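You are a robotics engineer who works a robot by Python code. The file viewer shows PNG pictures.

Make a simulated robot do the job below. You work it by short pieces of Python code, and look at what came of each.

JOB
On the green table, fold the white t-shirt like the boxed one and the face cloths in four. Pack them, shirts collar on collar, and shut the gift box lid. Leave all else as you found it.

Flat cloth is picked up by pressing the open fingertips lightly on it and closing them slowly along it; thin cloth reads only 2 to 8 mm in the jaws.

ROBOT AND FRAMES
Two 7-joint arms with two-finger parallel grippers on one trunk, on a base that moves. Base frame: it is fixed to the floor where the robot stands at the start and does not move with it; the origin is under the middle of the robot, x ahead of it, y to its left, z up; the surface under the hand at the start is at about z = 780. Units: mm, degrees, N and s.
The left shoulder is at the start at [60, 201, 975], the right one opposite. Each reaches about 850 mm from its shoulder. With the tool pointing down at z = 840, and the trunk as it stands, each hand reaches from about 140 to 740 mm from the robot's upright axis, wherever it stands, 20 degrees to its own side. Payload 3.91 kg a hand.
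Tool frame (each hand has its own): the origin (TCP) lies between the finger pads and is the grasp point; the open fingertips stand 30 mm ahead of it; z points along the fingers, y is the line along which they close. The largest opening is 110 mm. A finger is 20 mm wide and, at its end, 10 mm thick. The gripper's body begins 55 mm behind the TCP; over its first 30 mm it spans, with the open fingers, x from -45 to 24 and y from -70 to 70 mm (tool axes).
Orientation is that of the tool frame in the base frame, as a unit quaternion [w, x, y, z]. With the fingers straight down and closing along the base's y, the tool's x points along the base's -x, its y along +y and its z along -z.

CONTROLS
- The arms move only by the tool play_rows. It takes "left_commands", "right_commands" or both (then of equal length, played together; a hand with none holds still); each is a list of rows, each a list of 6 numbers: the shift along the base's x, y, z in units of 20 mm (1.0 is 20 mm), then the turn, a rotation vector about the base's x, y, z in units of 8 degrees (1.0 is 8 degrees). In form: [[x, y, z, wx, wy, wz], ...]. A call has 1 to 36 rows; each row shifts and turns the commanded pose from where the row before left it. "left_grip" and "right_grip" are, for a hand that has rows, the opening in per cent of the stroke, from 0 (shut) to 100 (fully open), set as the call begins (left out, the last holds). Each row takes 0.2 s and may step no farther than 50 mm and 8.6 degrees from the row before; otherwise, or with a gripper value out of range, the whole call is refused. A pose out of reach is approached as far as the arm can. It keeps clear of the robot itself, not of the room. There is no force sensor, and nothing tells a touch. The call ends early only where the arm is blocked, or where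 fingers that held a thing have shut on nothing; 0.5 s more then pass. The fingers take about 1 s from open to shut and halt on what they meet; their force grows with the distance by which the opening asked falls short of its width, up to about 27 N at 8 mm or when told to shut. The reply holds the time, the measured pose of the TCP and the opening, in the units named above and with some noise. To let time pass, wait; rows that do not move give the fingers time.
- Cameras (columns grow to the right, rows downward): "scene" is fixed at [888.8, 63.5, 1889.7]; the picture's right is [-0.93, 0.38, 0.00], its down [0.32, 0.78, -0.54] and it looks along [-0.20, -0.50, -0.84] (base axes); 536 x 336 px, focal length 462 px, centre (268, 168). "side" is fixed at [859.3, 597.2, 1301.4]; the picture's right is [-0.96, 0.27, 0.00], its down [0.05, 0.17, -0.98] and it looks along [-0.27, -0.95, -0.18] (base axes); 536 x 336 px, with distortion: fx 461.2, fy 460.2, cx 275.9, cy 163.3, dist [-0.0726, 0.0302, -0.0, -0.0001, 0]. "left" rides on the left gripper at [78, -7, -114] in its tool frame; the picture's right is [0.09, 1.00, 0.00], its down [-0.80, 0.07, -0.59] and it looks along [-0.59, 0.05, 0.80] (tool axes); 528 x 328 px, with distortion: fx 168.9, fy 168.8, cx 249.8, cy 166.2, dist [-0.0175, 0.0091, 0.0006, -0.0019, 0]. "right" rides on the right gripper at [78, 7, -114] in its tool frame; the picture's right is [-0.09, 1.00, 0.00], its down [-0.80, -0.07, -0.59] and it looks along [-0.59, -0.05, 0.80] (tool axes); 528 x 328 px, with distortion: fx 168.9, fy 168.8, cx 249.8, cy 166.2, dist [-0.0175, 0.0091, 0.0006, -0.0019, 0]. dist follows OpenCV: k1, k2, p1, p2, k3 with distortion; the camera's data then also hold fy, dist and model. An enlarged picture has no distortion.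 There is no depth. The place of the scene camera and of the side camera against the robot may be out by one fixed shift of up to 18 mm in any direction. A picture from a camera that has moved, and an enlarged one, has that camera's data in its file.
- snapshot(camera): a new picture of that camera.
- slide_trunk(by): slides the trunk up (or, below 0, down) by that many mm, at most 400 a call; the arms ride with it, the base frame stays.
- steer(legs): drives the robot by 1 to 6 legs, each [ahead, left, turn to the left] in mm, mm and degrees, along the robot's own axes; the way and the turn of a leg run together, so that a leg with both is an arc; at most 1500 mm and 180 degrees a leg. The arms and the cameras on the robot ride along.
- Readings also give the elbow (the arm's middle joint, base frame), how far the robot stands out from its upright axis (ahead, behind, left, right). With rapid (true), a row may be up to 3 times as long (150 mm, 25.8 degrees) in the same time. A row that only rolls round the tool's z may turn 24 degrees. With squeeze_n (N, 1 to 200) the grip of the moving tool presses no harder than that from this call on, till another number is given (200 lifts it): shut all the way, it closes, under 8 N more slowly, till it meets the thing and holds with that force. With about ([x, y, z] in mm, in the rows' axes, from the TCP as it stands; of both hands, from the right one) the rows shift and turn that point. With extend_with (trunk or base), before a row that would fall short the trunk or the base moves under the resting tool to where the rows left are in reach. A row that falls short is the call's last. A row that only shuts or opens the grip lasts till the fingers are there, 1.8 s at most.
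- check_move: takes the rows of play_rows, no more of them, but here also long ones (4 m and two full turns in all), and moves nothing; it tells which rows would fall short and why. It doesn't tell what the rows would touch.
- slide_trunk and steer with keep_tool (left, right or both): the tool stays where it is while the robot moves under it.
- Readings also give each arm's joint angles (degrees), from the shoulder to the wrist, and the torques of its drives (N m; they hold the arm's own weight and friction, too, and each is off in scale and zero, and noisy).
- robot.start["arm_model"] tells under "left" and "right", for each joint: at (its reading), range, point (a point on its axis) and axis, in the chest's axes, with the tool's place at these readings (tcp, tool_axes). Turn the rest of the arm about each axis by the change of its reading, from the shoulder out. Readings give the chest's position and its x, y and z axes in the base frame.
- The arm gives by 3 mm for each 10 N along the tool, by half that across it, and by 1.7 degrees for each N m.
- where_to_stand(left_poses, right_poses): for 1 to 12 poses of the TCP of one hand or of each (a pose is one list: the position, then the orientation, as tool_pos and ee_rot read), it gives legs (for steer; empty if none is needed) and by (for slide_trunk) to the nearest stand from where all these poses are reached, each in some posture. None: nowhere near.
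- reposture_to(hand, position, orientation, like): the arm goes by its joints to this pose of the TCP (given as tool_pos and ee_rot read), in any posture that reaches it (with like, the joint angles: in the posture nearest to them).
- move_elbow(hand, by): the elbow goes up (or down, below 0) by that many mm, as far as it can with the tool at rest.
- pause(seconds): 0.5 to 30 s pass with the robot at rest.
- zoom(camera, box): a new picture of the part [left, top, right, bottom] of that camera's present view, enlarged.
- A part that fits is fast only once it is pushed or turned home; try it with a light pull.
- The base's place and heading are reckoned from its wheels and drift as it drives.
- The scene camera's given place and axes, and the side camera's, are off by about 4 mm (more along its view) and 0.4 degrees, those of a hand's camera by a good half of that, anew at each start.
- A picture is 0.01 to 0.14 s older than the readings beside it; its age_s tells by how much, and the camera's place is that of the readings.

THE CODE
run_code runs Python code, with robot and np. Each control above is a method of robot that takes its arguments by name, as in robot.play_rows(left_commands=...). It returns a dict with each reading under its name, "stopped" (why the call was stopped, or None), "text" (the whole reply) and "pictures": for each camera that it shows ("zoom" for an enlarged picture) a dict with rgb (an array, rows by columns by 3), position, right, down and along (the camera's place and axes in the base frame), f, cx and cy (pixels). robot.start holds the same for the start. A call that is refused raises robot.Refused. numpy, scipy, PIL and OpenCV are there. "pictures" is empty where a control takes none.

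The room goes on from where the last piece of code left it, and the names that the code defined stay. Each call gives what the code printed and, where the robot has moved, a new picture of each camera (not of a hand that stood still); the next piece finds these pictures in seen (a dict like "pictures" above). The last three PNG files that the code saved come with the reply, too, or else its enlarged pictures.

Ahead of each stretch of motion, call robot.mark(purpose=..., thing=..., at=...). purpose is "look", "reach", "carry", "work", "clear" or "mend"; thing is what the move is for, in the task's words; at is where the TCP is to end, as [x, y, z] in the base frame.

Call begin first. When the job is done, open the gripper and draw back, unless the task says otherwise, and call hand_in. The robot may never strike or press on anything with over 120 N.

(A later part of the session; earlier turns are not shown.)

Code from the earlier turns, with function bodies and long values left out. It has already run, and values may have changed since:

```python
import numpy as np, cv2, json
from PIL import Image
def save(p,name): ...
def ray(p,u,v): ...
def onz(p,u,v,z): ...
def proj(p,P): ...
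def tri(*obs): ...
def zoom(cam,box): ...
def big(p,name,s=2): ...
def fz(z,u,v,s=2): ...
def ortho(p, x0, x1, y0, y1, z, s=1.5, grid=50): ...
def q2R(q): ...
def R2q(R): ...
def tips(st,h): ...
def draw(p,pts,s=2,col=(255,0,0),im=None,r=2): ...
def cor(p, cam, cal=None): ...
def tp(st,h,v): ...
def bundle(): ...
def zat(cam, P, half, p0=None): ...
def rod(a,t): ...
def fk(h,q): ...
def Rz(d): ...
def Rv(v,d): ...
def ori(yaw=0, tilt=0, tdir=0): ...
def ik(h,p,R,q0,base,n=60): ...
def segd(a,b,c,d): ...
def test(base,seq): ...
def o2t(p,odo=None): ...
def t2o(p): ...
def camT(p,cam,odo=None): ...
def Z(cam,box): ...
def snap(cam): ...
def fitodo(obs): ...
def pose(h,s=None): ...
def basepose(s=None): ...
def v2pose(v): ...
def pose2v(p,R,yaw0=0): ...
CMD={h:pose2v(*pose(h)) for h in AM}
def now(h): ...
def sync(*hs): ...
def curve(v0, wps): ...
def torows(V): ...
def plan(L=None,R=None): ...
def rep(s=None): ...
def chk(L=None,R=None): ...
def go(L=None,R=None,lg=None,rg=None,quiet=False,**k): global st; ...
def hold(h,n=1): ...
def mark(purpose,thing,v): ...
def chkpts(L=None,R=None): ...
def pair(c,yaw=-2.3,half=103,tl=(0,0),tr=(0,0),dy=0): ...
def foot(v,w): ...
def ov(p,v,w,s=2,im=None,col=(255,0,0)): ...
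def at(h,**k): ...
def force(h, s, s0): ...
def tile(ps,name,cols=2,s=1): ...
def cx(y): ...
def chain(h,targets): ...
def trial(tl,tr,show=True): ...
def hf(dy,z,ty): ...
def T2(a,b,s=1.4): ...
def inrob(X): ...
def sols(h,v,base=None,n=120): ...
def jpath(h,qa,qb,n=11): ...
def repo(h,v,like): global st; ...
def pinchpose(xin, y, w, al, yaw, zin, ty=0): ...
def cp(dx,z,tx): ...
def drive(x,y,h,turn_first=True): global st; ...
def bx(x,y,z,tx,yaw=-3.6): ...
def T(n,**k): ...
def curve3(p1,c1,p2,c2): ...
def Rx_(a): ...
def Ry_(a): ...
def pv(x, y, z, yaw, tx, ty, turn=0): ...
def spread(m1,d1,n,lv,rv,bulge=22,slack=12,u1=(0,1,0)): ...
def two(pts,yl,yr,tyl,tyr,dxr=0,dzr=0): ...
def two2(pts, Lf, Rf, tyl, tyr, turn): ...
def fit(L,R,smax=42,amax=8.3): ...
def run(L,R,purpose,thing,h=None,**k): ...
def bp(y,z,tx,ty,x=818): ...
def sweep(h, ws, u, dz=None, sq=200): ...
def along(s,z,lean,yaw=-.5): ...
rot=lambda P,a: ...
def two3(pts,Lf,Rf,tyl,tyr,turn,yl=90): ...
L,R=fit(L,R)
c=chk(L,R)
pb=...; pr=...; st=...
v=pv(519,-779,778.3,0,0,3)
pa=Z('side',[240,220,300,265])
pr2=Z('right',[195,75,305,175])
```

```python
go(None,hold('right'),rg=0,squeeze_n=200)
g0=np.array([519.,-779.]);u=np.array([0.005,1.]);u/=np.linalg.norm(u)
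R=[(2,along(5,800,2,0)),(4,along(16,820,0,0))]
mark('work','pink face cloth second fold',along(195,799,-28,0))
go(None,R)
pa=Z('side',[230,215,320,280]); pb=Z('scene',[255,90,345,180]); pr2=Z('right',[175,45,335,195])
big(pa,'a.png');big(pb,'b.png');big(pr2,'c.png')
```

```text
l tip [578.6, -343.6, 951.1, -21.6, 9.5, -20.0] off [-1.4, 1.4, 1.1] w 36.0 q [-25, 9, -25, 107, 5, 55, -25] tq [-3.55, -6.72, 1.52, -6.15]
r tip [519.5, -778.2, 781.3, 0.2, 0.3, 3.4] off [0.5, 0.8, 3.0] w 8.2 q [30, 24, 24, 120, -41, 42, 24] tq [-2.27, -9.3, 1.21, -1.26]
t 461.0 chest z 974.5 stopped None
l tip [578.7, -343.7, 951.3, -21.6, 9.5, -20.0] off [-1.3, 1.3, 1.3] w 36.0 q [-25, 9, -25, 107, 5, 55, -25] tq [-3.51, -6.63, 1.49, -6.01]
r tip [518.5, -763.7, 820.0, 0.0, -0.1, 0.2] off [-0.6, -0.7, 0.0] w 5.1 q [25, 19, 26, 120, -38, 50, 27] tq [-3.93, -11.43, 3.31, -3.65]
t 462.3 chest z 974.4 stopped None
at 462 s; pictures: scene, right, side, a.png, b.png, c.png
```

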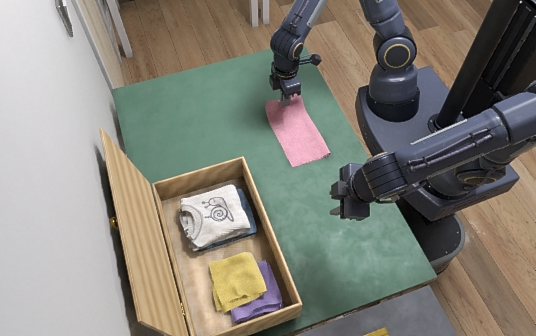

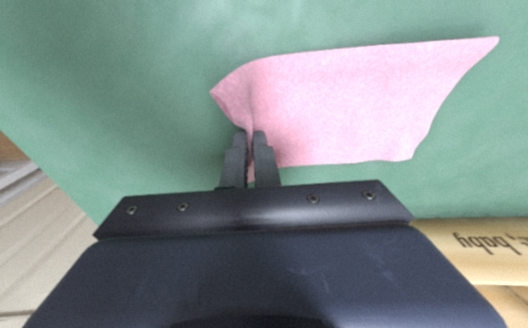

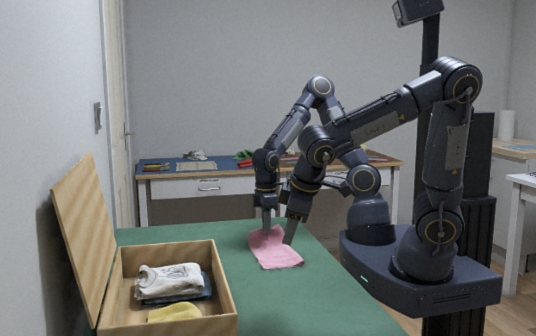

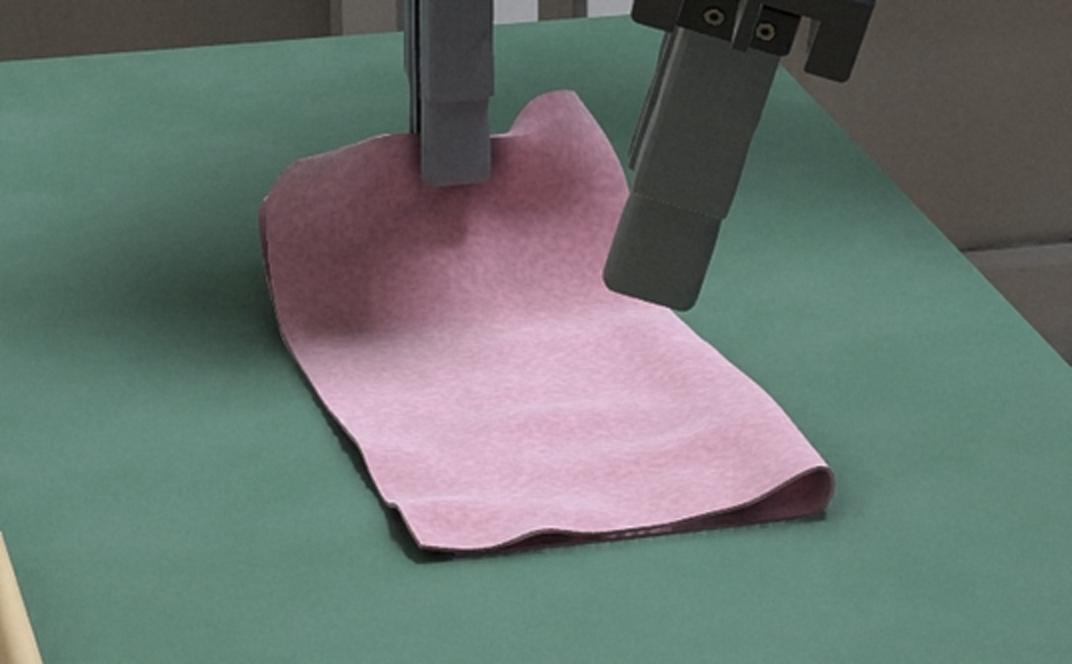

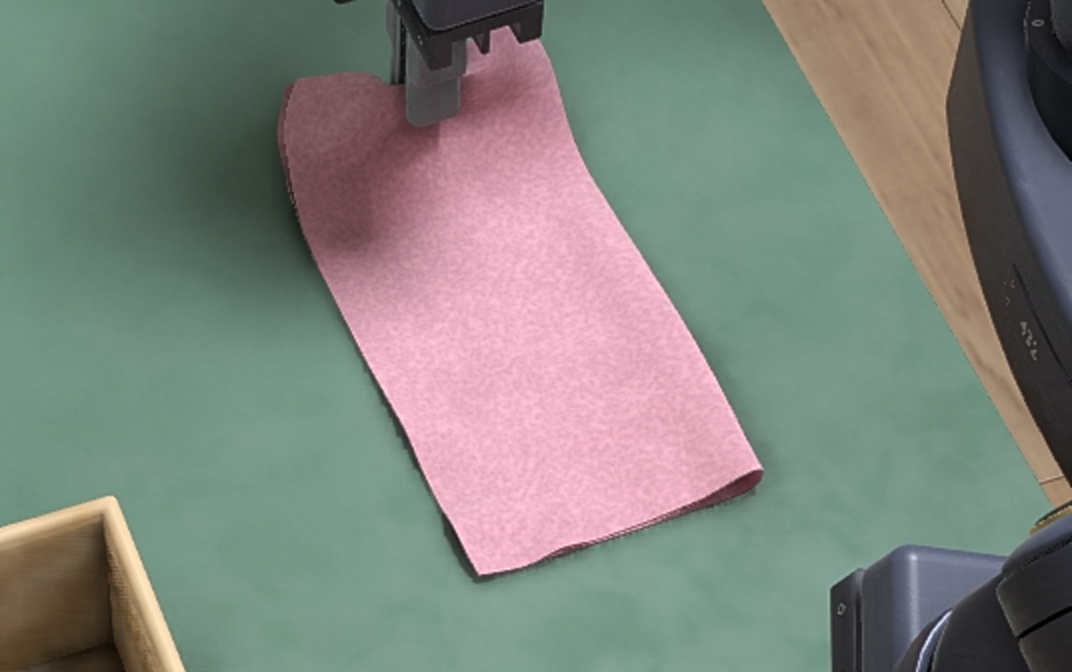

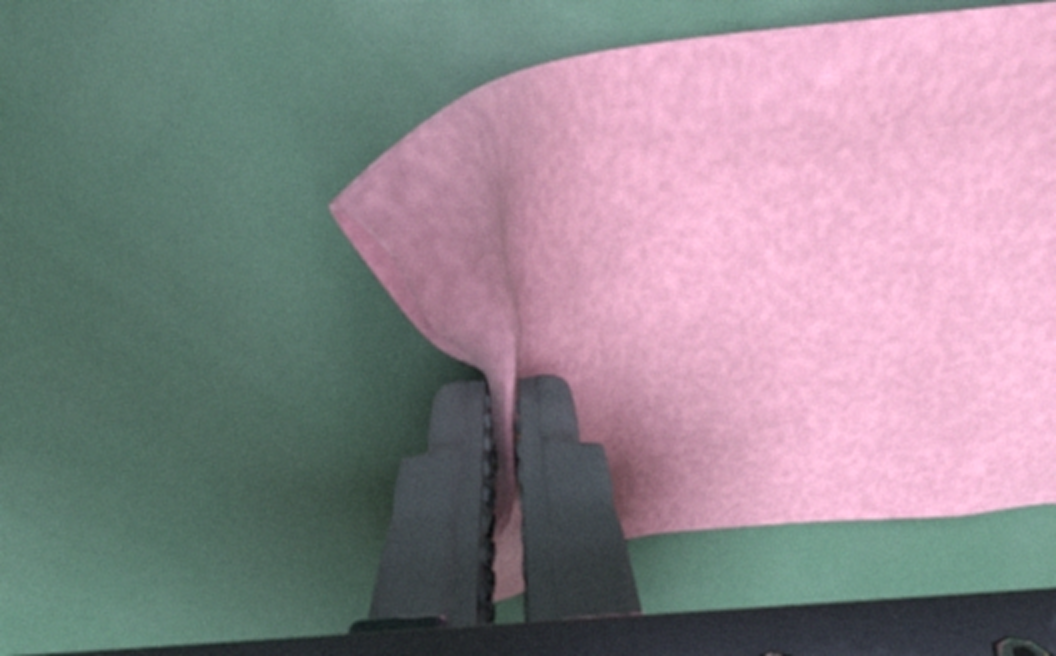

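```python
B1=T('left far',pa=(420,545),pb=(479,574));B2=T('left near',pa=(829,468),pb=(763,470))
print(onz(*fz(pb,600,541),783).round(1))
g0=np.array([519.,-779.]);u=np.array([0.008,1.]);u/=np.linalg.norm(u)
R=[(2,along(42,843,-5,0)),(5,along(90,858,-13,0)),(8,along(138,840,-21,0)),(12,along(178,800,-28,0))]
run(None,R,'work','pink face cloth second fold')
pa=Z('side',[230,215,320,280]); pb=Z('scene',[255,90,345,180]); pr2=Z('right',[150,30,350,195])
big(pa,'a.png');big(pb,'b.png');big(pr2,'c.png')
```

```text
left far [578.0, -567.0, 781.0] [0.1, 0.1]
left near [461.0, -563.0, 791.0] [0.3, 0.3]
[ 529.7 -562.1  783. ]
right_commands 12 max step 20.2 2.8
every row is in reach
l tip [578.6, -343.1, 951.1, -21.6, 9.5, -20.0] off [-1.4, 1.9, 1.1] w 36.0 q [-25, 9, -25, 107, 5, 55, -25] tq [-3.4, -6.63, 1.59, -6.11]
r tip [520.1, -600.5, 799.2, -0.2, -0.1, -28.1] off [-0.3, 0.5, -0.8] w 5.1 q [-18, 50, 23, 106, -54, 77, 77] tq [-5.25, -15.32, 3.68, -2.94]
t 465.2 chest z 974.8 stopped None
at 465 s; pictures: scene, right, side, a.png, b.png, c.png
```

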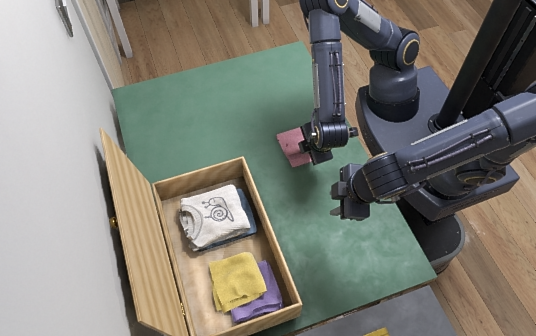

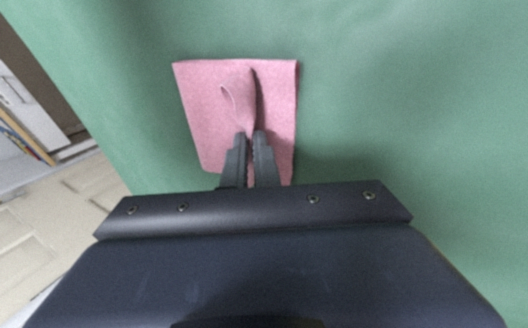

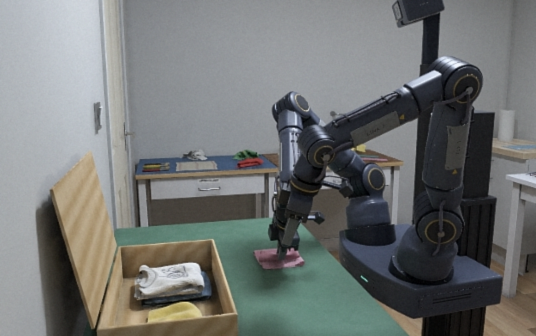

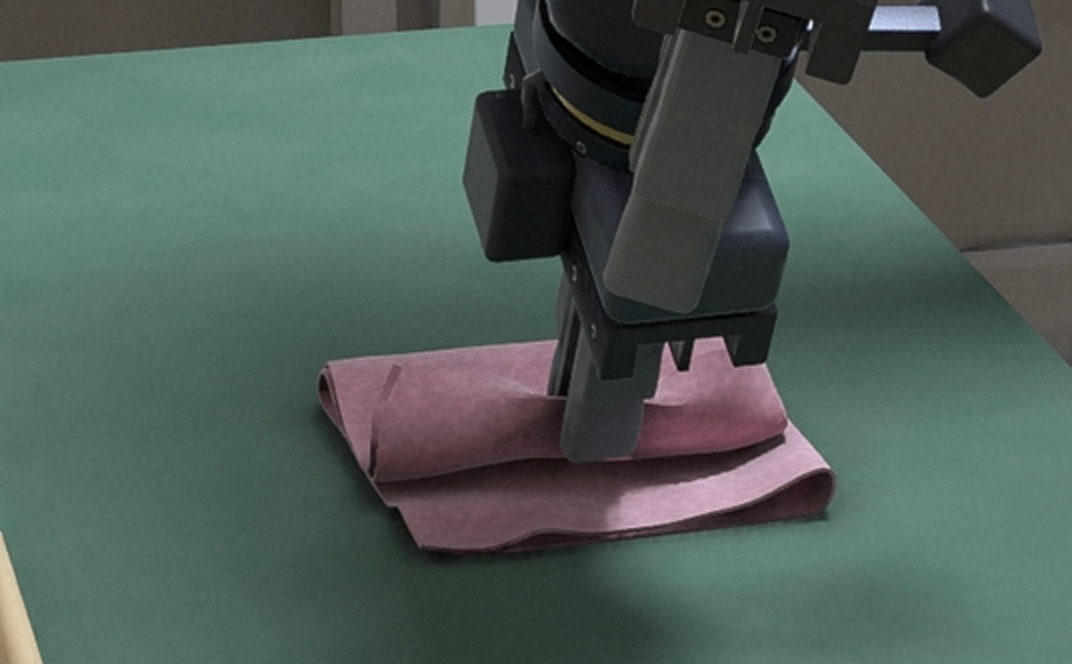

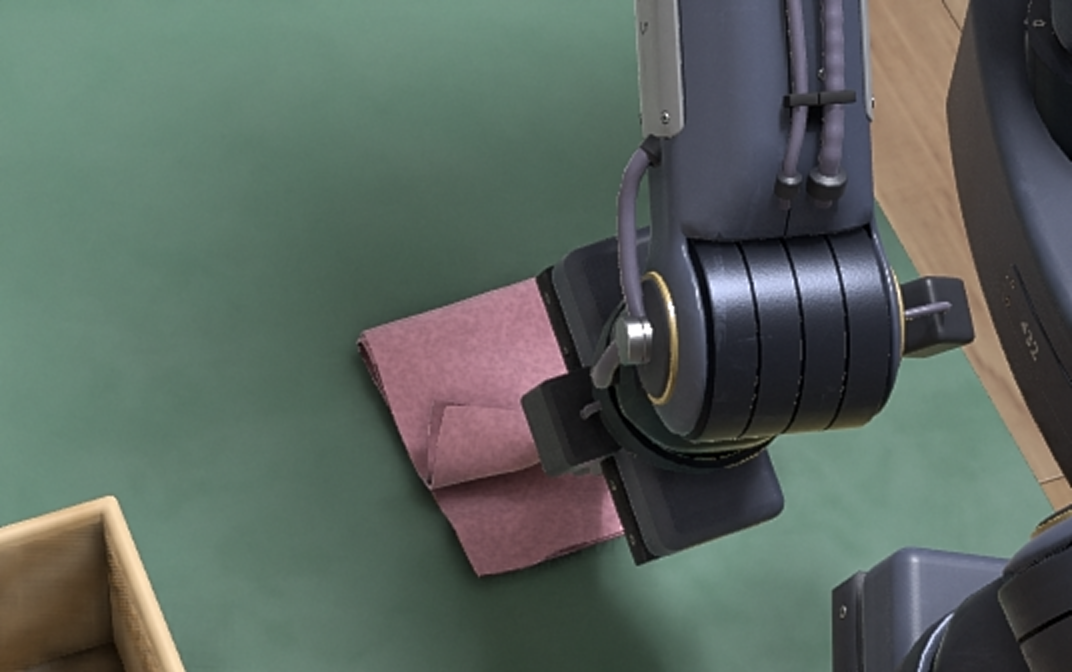

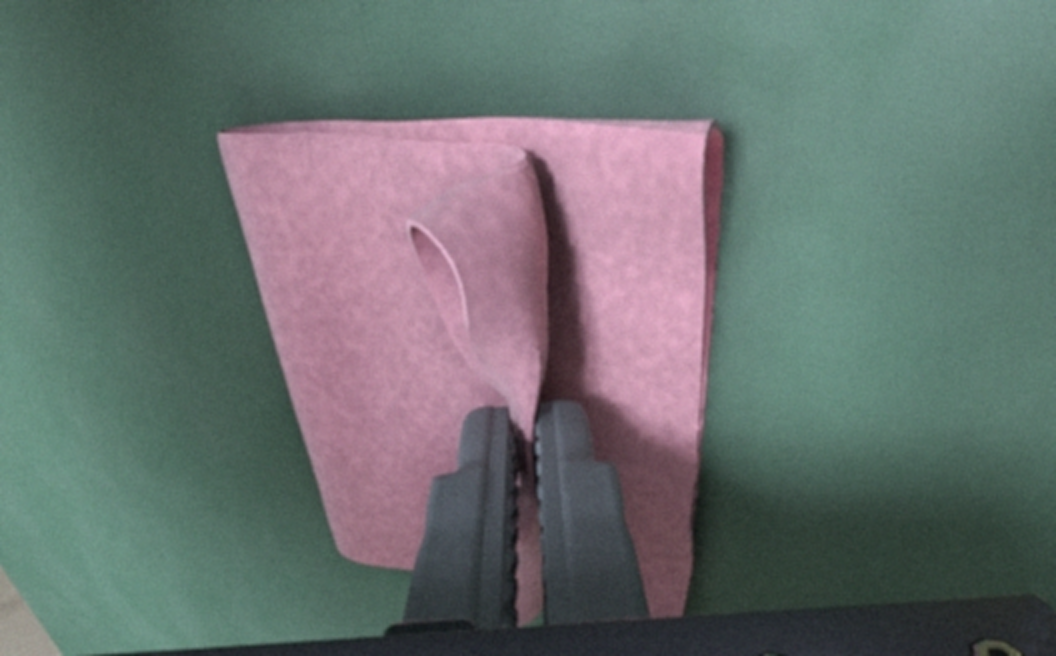

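```python
F1=T('fold far',pa=(328,363),pb=(362,332))
print(onz(*fz(pb,360,341),788).round(1))
B1=T('left far',pa=(420,547),pb=(479,575));B2=T('left near',pa=(829,470),pr2=(712,123))
print('fold near',onz(*fz(pr2,218,133),790).round(1),'fold far',onz(*fz(pr2,338,550),790).round(1))
K1=T('bend far',pa=(377,481),pb=(431,487));H1=T('hem far',pa=(401,366),pb=(446,404))
K2=T('bend near',pa=(786,425),pr2=(525,152))
```

```text
fold far [577.0, -685.0, 789.0] [0.8, 0.8]
[ 579.9 -681.7  788. ]
left far [578.0, -567.0, 781.0] [0.1, 0.1]
left near [460.0, -565.0, 790.0] [0.4, 0.4]
fold near [ 456.  -681.6  790. ] fold far [ 580.1 -686.1  790. ]
bend far [580.0, -610.0, 783.0] [0.0, 0.0]
hem far [568.0, -627.0, 809.0] [0.6, 0.6]
bend near [462.0, -600.0, 790.0] [0.7, 0.7]
at 465 s; pictures: none, as the robot has not moved
```

```python
mark('work','pink face cloth second fold',along(232,791,-10,0))
R=[(3,CMD['right'].copy()),(5,along(194,795,-22,0)),(7,along(213,792,-14,0)),(9,along(233,790.5,-9,0))]
go(None,R,rg=28,quiet=True)
R=[(2,along(242,822,-6,0)),(5,pv(520,-600,880,5,0,0)),(10,pv(500,-750,915,28,4,12)),(14,pv(470,-860,920,50,8,22)),(18,pv(470,-860,920,50,8,22))]
L=[(4,CMD['left'].copy()),(9,pv(565,-430,935,-14,7,-14)),(14,pv(535,-590,890,-4,2,-3)),(18,pv(519,-670,848,0,0,2))]
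run(L,R,'reach','pink face cloth (folded)',h='left',lg=40)
pa=Z('side',[230,215,320,280]); pb=Z('scene',[255,90,345,180]); pl2=Z('left',[170,30,360,190])
big(pa,'a.png');big(pb,'b.png');big(pl2,'c.png')
```

```text
left_commands 19 max step 31.6 3.0
right_commands 19 max step 34.9 6.7
every row is in reach
l tip [517.4, -669.4, 849.1, 0.1, 0.1, 2.1] off [-1.6, 0.6, 1.1] w 39.8 q [-63, 54, -19, 83, 1, 61, 48] tq [-3.62, -16.88, -0.4, -5.49]
r tip [469.4, -860.9, 919.0, 51.4, 7.6, 22.2] off [-0.6, -0.9, -1.0] w 27.9 q [57, -2, 23, 112, 8, 65, -91] tq [-2.16, -9.49, 1.87, -4.99]
t 472.4 chest z 974.1 stopped None
at 472 s; pictures: scene, right, left, side, a.png, b.png, c.png
```

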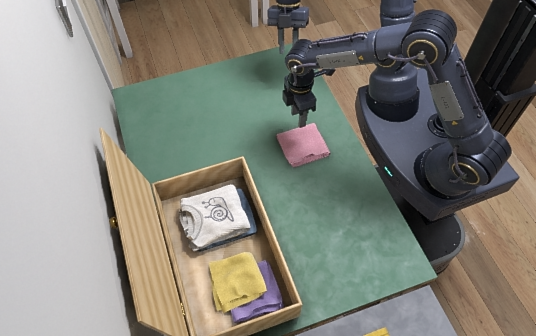

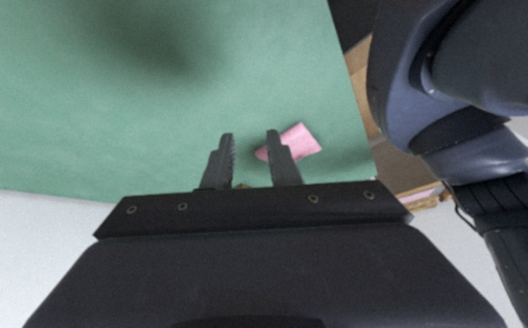

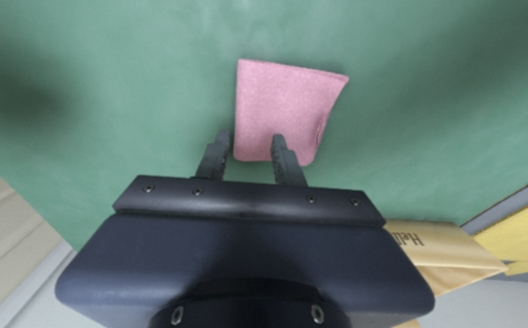

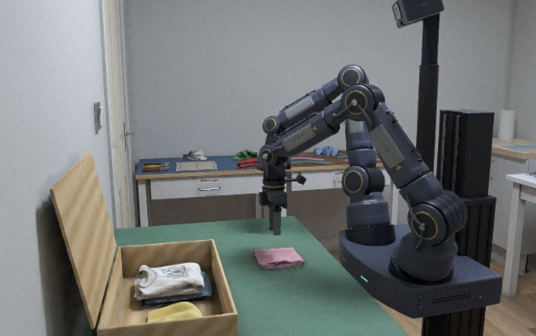

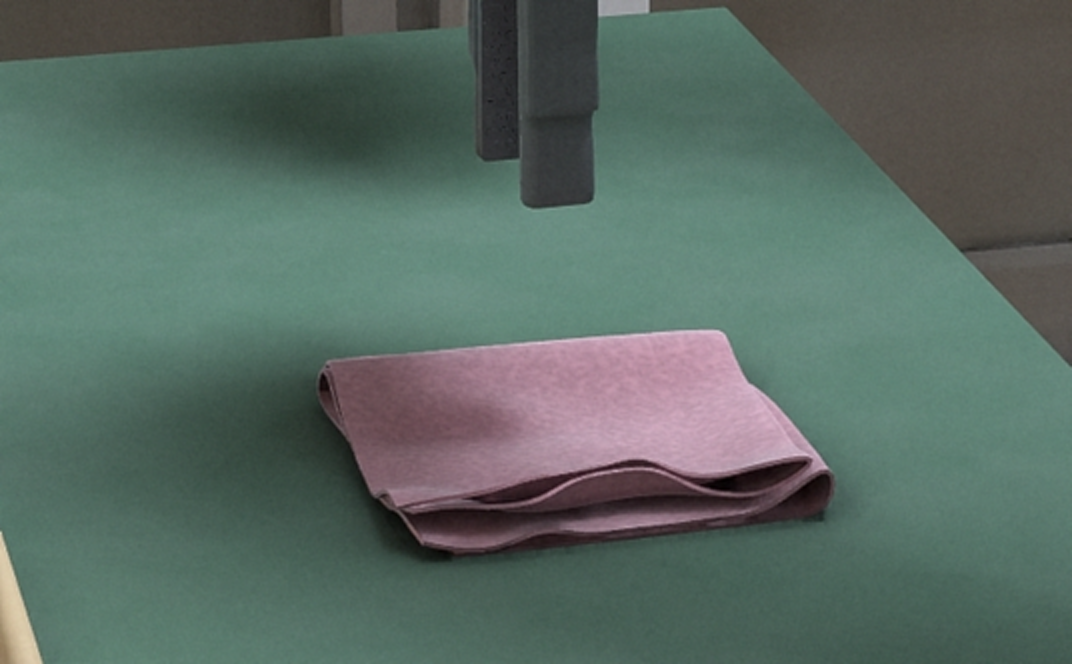

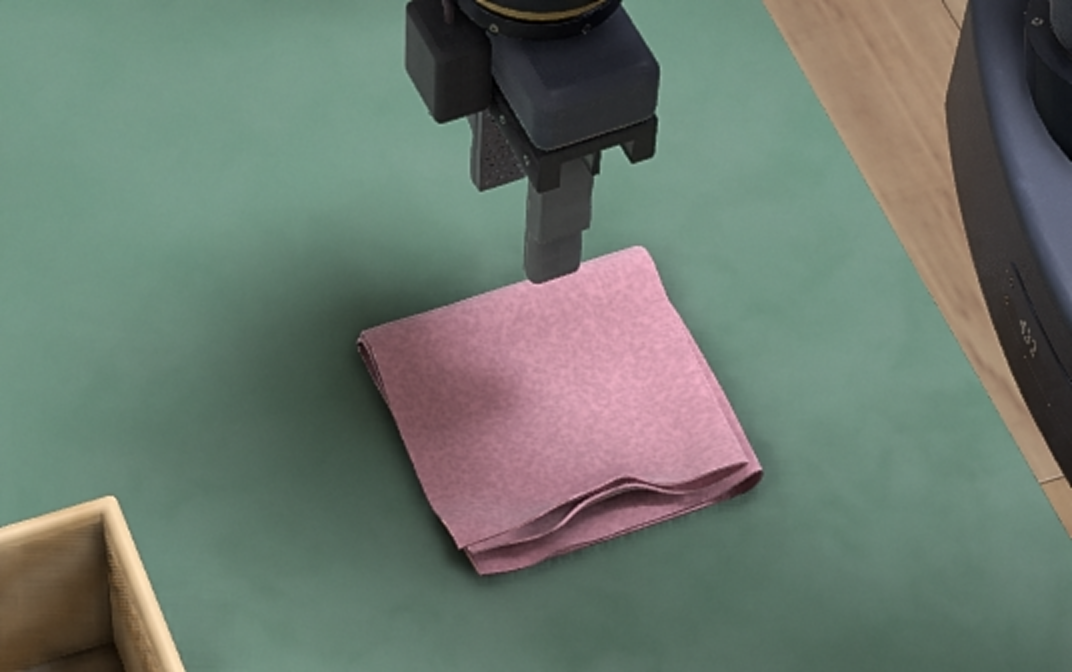

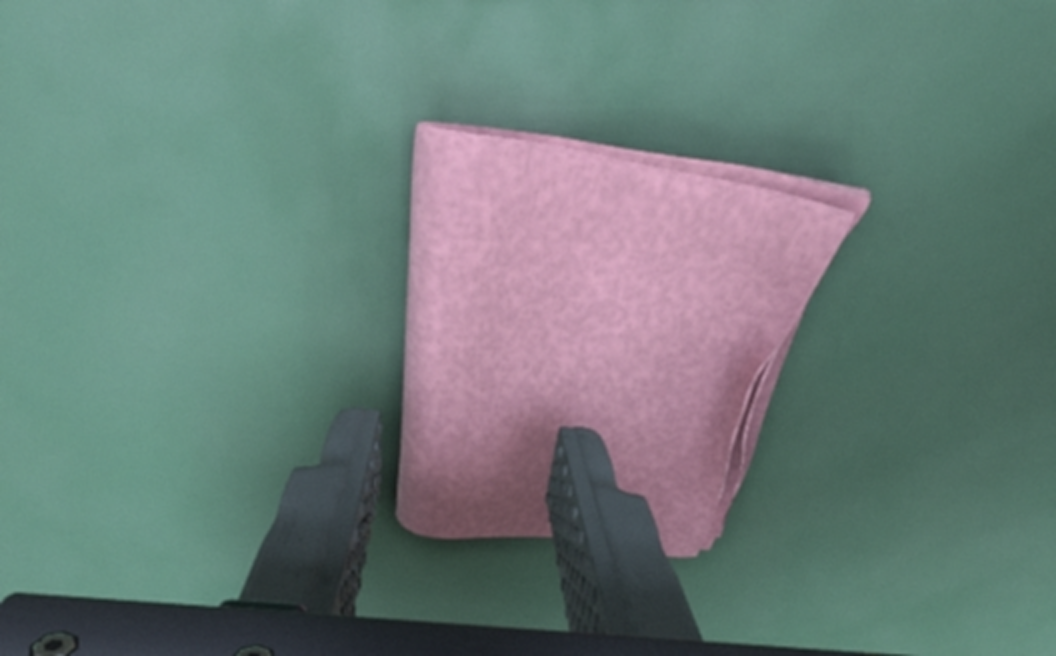

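```python
for q in[(417,124),(408,300),(397,518)]: print('fold',onz(*fz(pl2,*q),787).round(1))
T('top far',pa=(385,491),pb=(458,547));T('top near',pa=(811,459),pb=(747,463));T('bot far',pa=(421,545),pb=(479,573));T('bot near',pa=(830,470),pb=(762,470))
Image.fromarray(ov(pl2,pv(519,-673,785,0,0,3),40)).save('a.png')
qb=Z('scene',[195,235,295,325]);qa=Z('side',[110,265,235,335])
big(qb,'b.png');big(qa,'c.png')
```

```text
fold [ 456.5 -685.7  787. ]
fold [ 500.3 -686.2  787. ]
fold [ 576.7 -686.9  787. ]
top far [586.0, -573.0, 795.0] [0.8, 0.8]
top near [465.0, -568.0, 793.0] [0.2, 0.2]
bot far [578.0, -567.0, 781.0] [0.0, 0.0]
bot near [460.0, -564.0, 790.0] [0.0, 0.0]
at 472 s; pictures: a.png, b.png, c.png
```

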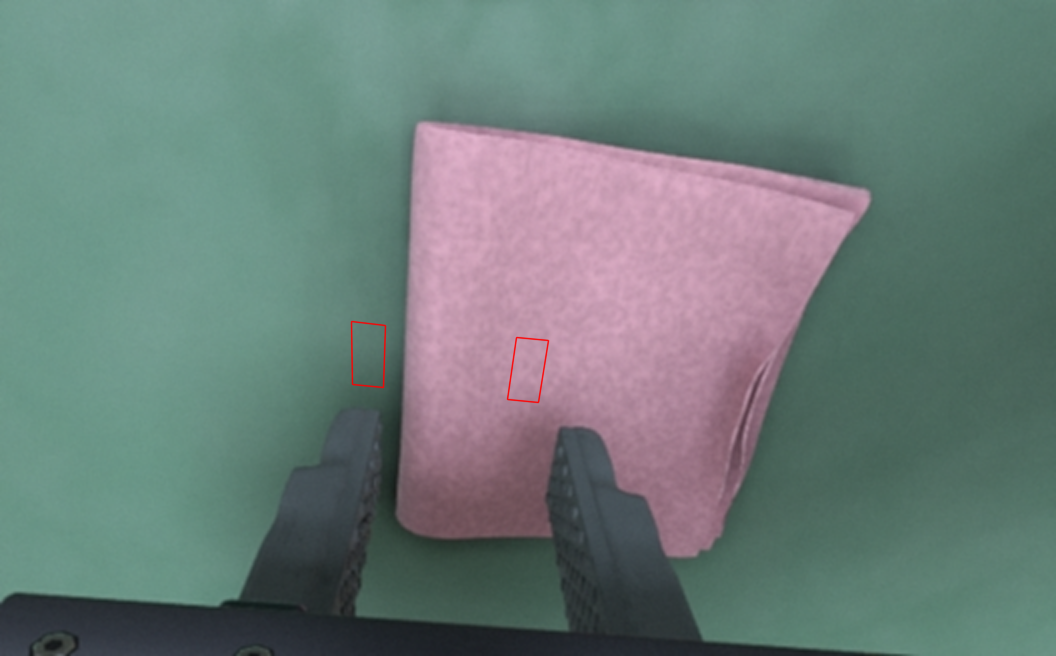

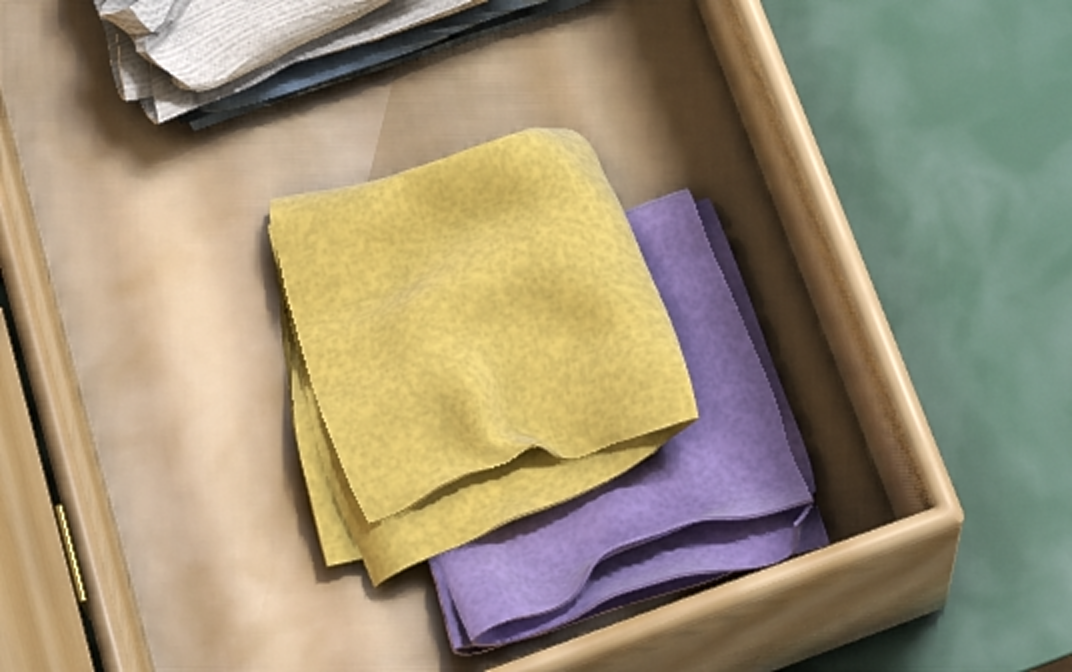

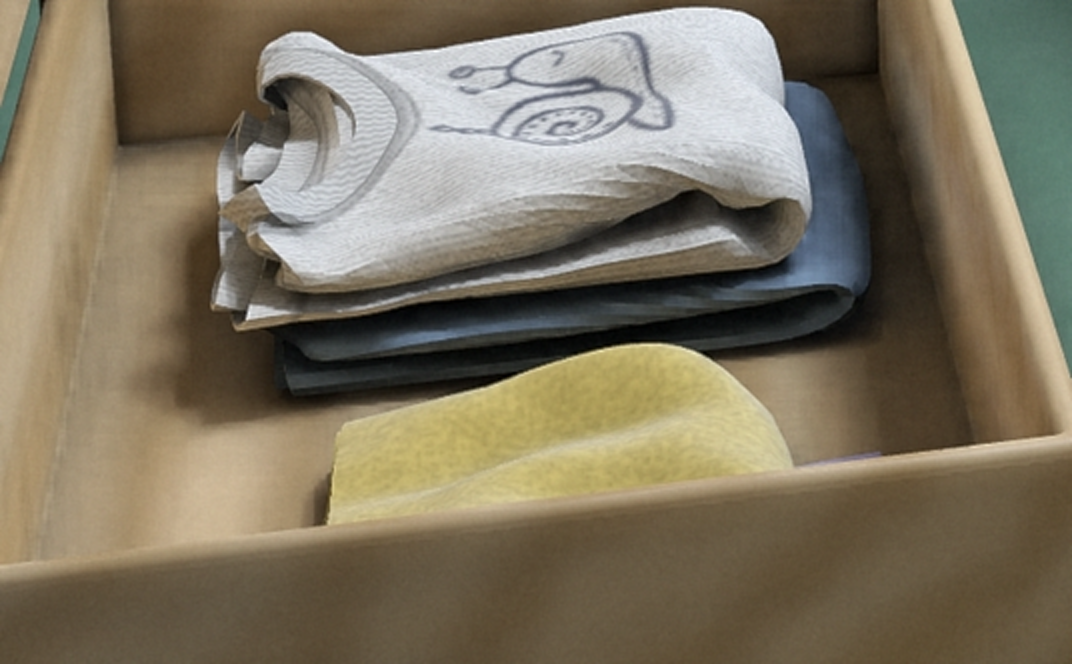

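```python
s0=st
v=pv(520.5,-676,781,0,0,3)
mark('reach','pink face cloth (folded)',v)
go([(1,pv(520,-673,820,0,0,2.5)),(2,pv(520.5,-675.5,794,0,0,3)),(3,v)])
print(force('left',st,s0))
pa=Z('side',[245,230,310,280]); pl2=Z('left',[190,70,330,190])
big(pa,'a.png');big(pl2,'b.png')
```

```text
l tip [519.2, -675.3, 782.5, 0.1, -0.0, 3.0] off [-1.3, 0.7, 1.5] w 39.8 q [-62, 62, -19, 84, 3, 54, 48] tq [-4.1, -17.71, -0.76, -4.65]
r tip [469.5, -861.0, 919.0, 51.4, 7.6, 22.2] off [-0.5, -1.0, -1.0] w 27.9 q [57, -2, 23, 112, 8, 65, -90] tq [-2.12, -9.2, 1.9, -5.01]
t 473.5 chest z 973.8 stopped None
[ 1.6 -2.  -2.7]
at 473 s; pictures: scene, left, side, a.png, b.png
```

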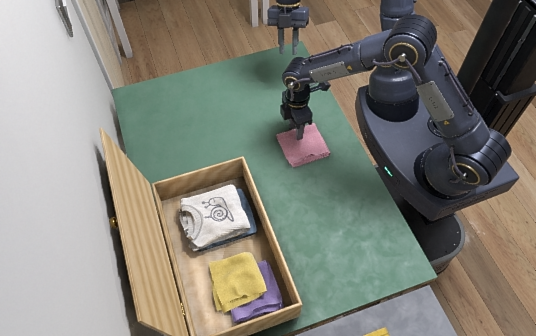

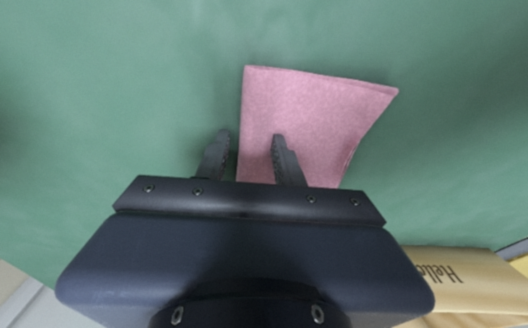

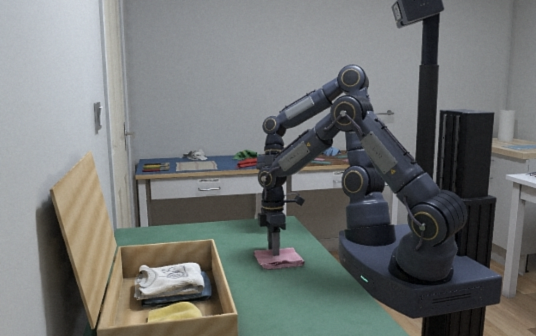

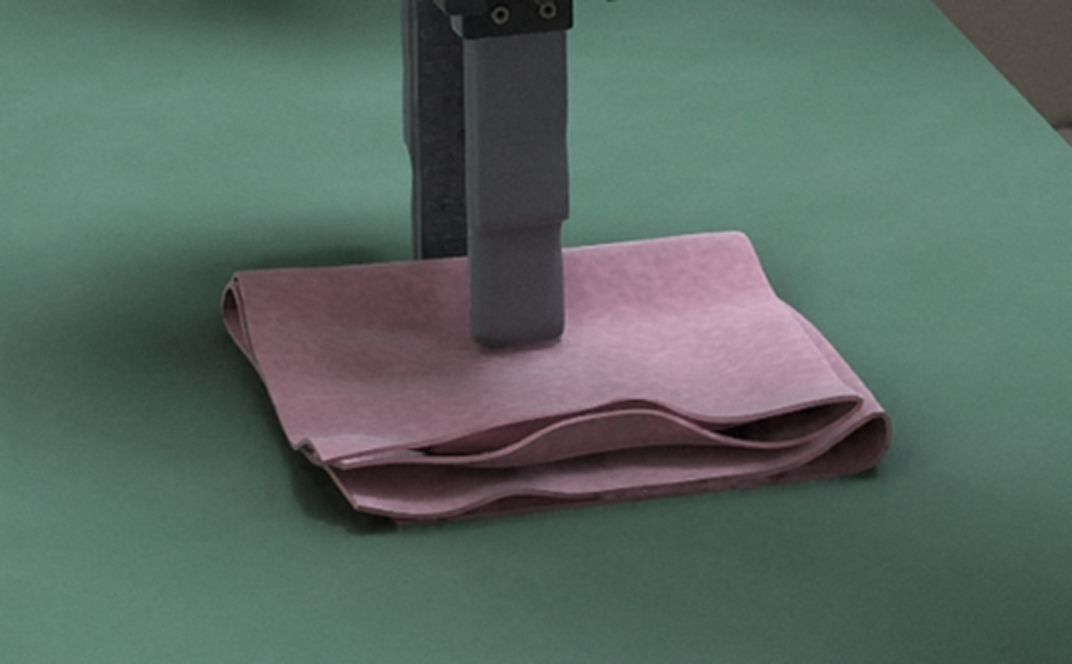

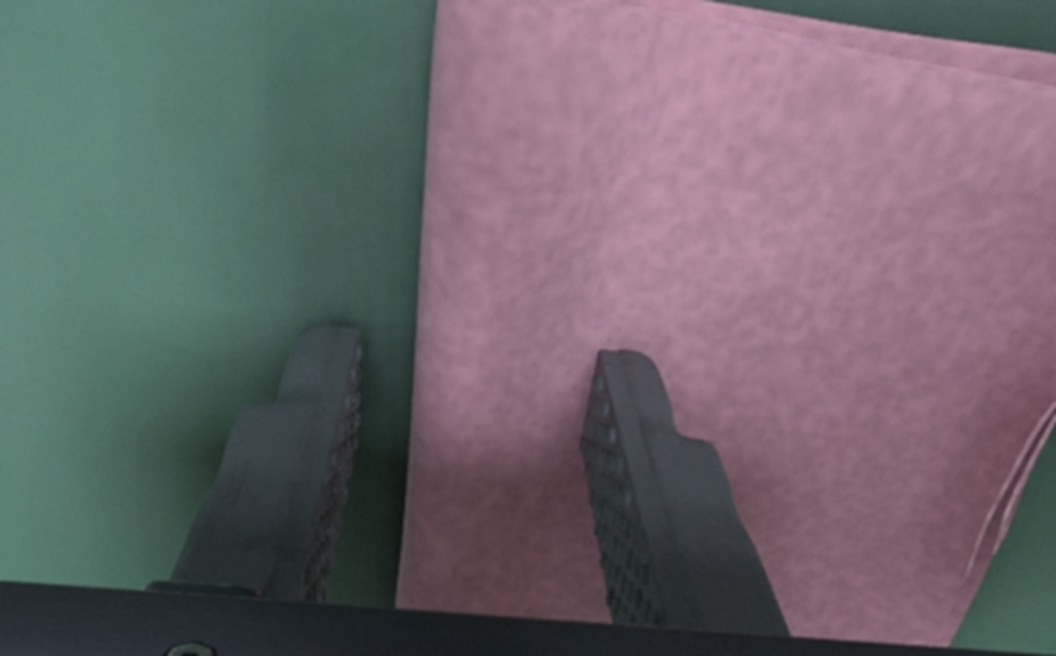

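```python
v=pv(520.5,-676,778.6,0,0,0)
go([(2,v)])
print(force('left',st,s0))
go(hold('left'),lg=0,squeeze_n=7.8)
pa=Z('side',[245,230,310,280]); pl2=Z('left',[190,70,330,190]); pb=Z('scene',[265,110,345,180])
big(pa,'a.png');big(pl2,'b.png');big(pb,'c.png')
```

```text
l tip [519.4, -675.9, 782.7, 0.0, -0.0, 0.2] off [-1.1, 0.1, 4.1] w 40.1 q [-60, 61, -18, 86, 4, 51, 46] tq [-3.05, -14.13, -0.21, -3.45]
r tip [469.2, -861.0, 918.9, 51.4, 7.6, 22.2] off [-0.8, -1.0, -1.1] w 27.9 q [57, -2, 23, 112, 7, 65, -90] tq [-2.11, -9.17, 1.92, -5.08]
t 474.2 chest z 973.9 stopped None
[ 0.5 -0.3  6.1]
l tip [519.6, -675.6, 782.8, -0.2, -0.1, 0.1] off [-0.9, 0.4, 4.2] w 10.9 q [-60, 61, -18, 86, 4, 51, 46] tq [-3.28, -14.56, -0.11, -4.09]
r tip [469.4, -861.0, 919.0, 51.4, 7.6, 22.2] off [-0.6, -1.0, -1.0] w 27.9 q [57, -2, 23, 112, 7, 65, -90] tq [-2.16, -9.9, 1.97, -5.12]
t 477.1 chest z 973.8 stopped None
at 477 s; pictures: scene, left, side, a.png, b.png, c.png
```

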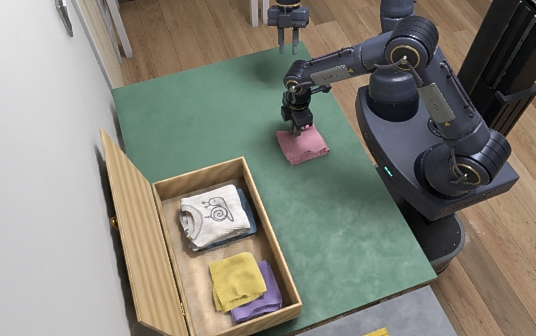

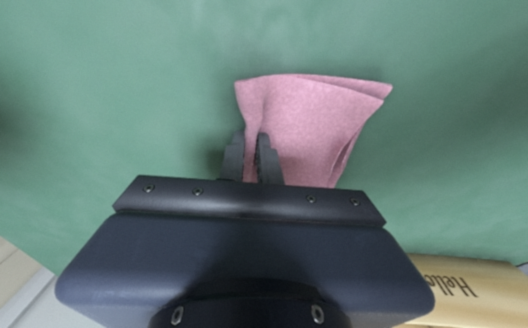

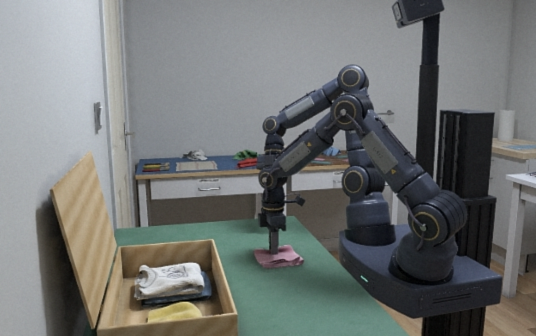

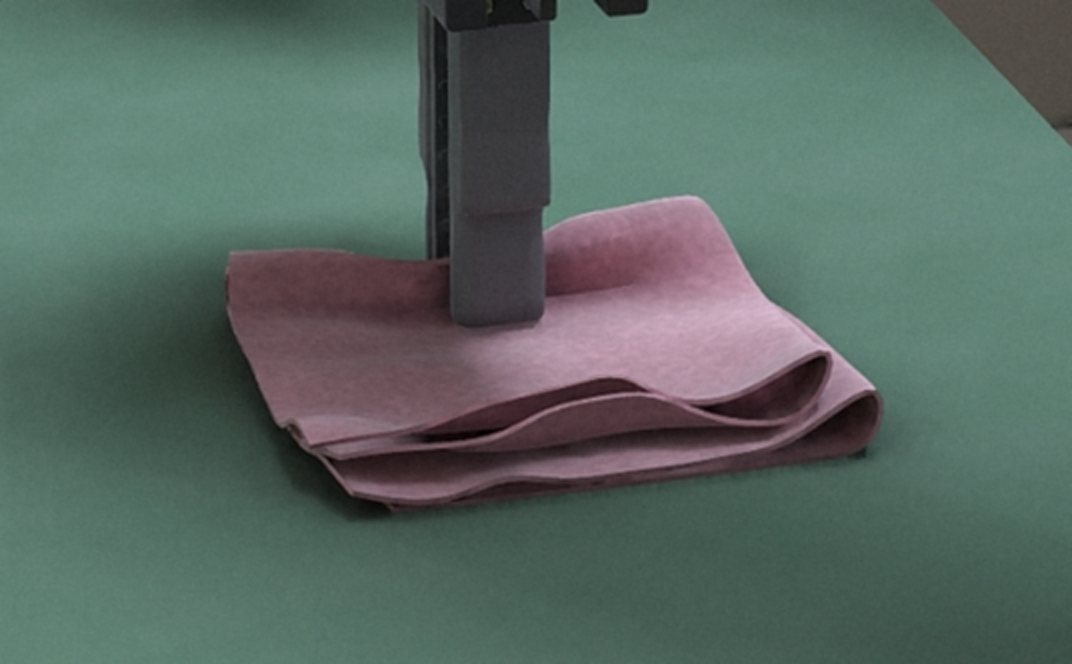

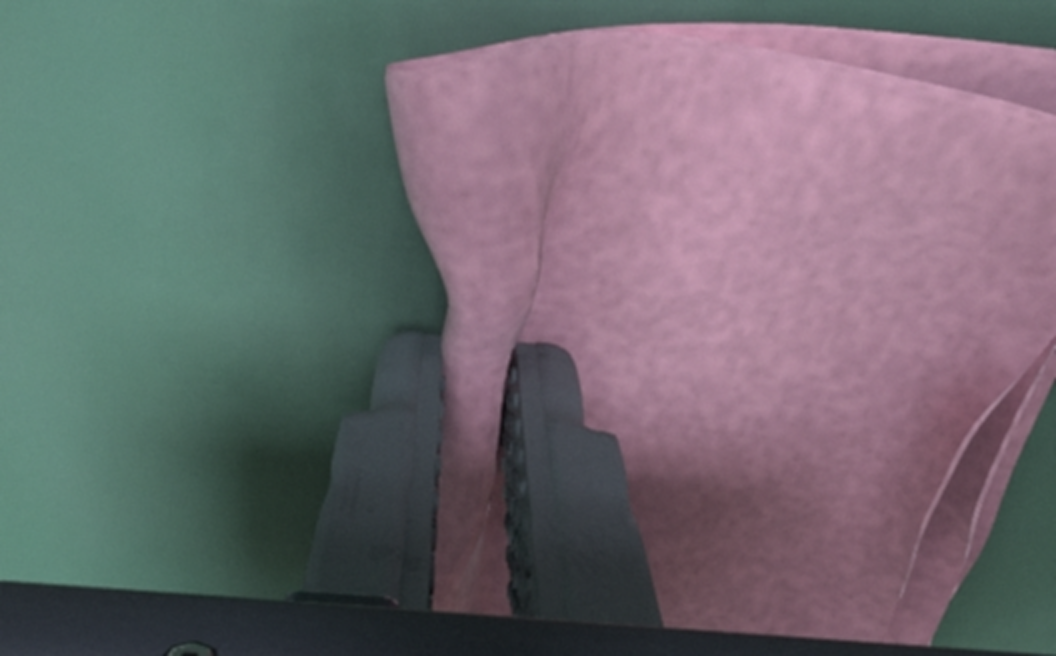

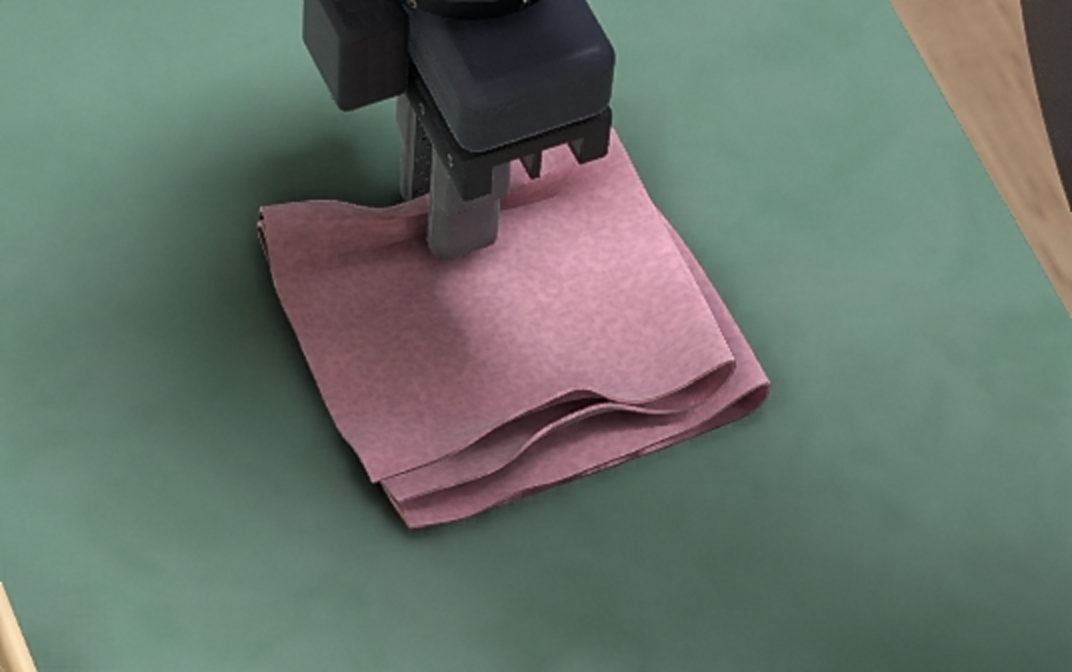

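```python
go(hold('left'),lg=0,squeeze_n=200)
L=[(2,pv(520.5,-671,803,0,0,0)),(5,pv(521,-645,850,0,0,0)),(9,pv(530,-600,925,0,0,0))]
run(L,None,'carry','pink face cloth (folded)',h='left')
pa=Z('side',[230,185,320,280]); pb=Z('scene',[255,90,345,180]); pl2=Z('left',[170,30,360,190])
big(pa,'a.png');big(pb,'b.png');big(pl2,'c.png')
```

```text
l tip [519.7, -675.5, 782.9, -0.3, 0.2, 0.2] off [-0.8, 0.5, 4.3] w 8.2 q [-60, 61, -18, 86, 4, 50, 46] tq [-3.82, -14.58, -0.53, -4.05]
r tip [469.4, -860.9, 919.0, 51.4, 7.6, 22.2] off [-0.6, -0.9, -1.0] w 27.9 q [57, -2, 23, 112, 7, 65, -90] tq [-1.89, -9.46, 1.81, -4.9]
t 477.8 chest z 973.8 stopped None
left_commands 9 max step 26.9 0.0
every row is in reach
l tip [529.1, -599.7, 926.2, -0.2, -0.3, 0.3] off [-0.9, 0.3, 1.2] w 3.4 q [-60, 40, -22, 88, -1, 68, 42] tq [-3.92, -13.86, -0.39, -6.6]
r tip [469.6, -861.3, 918.8, 51.4, 7.5, 22.2] off [-0.4, -1.3, -1.2] w 27.9 q [57, -2, 23, 112, 7, 65, -91] tq [-2.2, -9.95, 1.99, -4.98]
t 479.9 chest z 973.8 stopped None
at 480 s; pictures: scene, left, side, a.png, b.png, c.png
```

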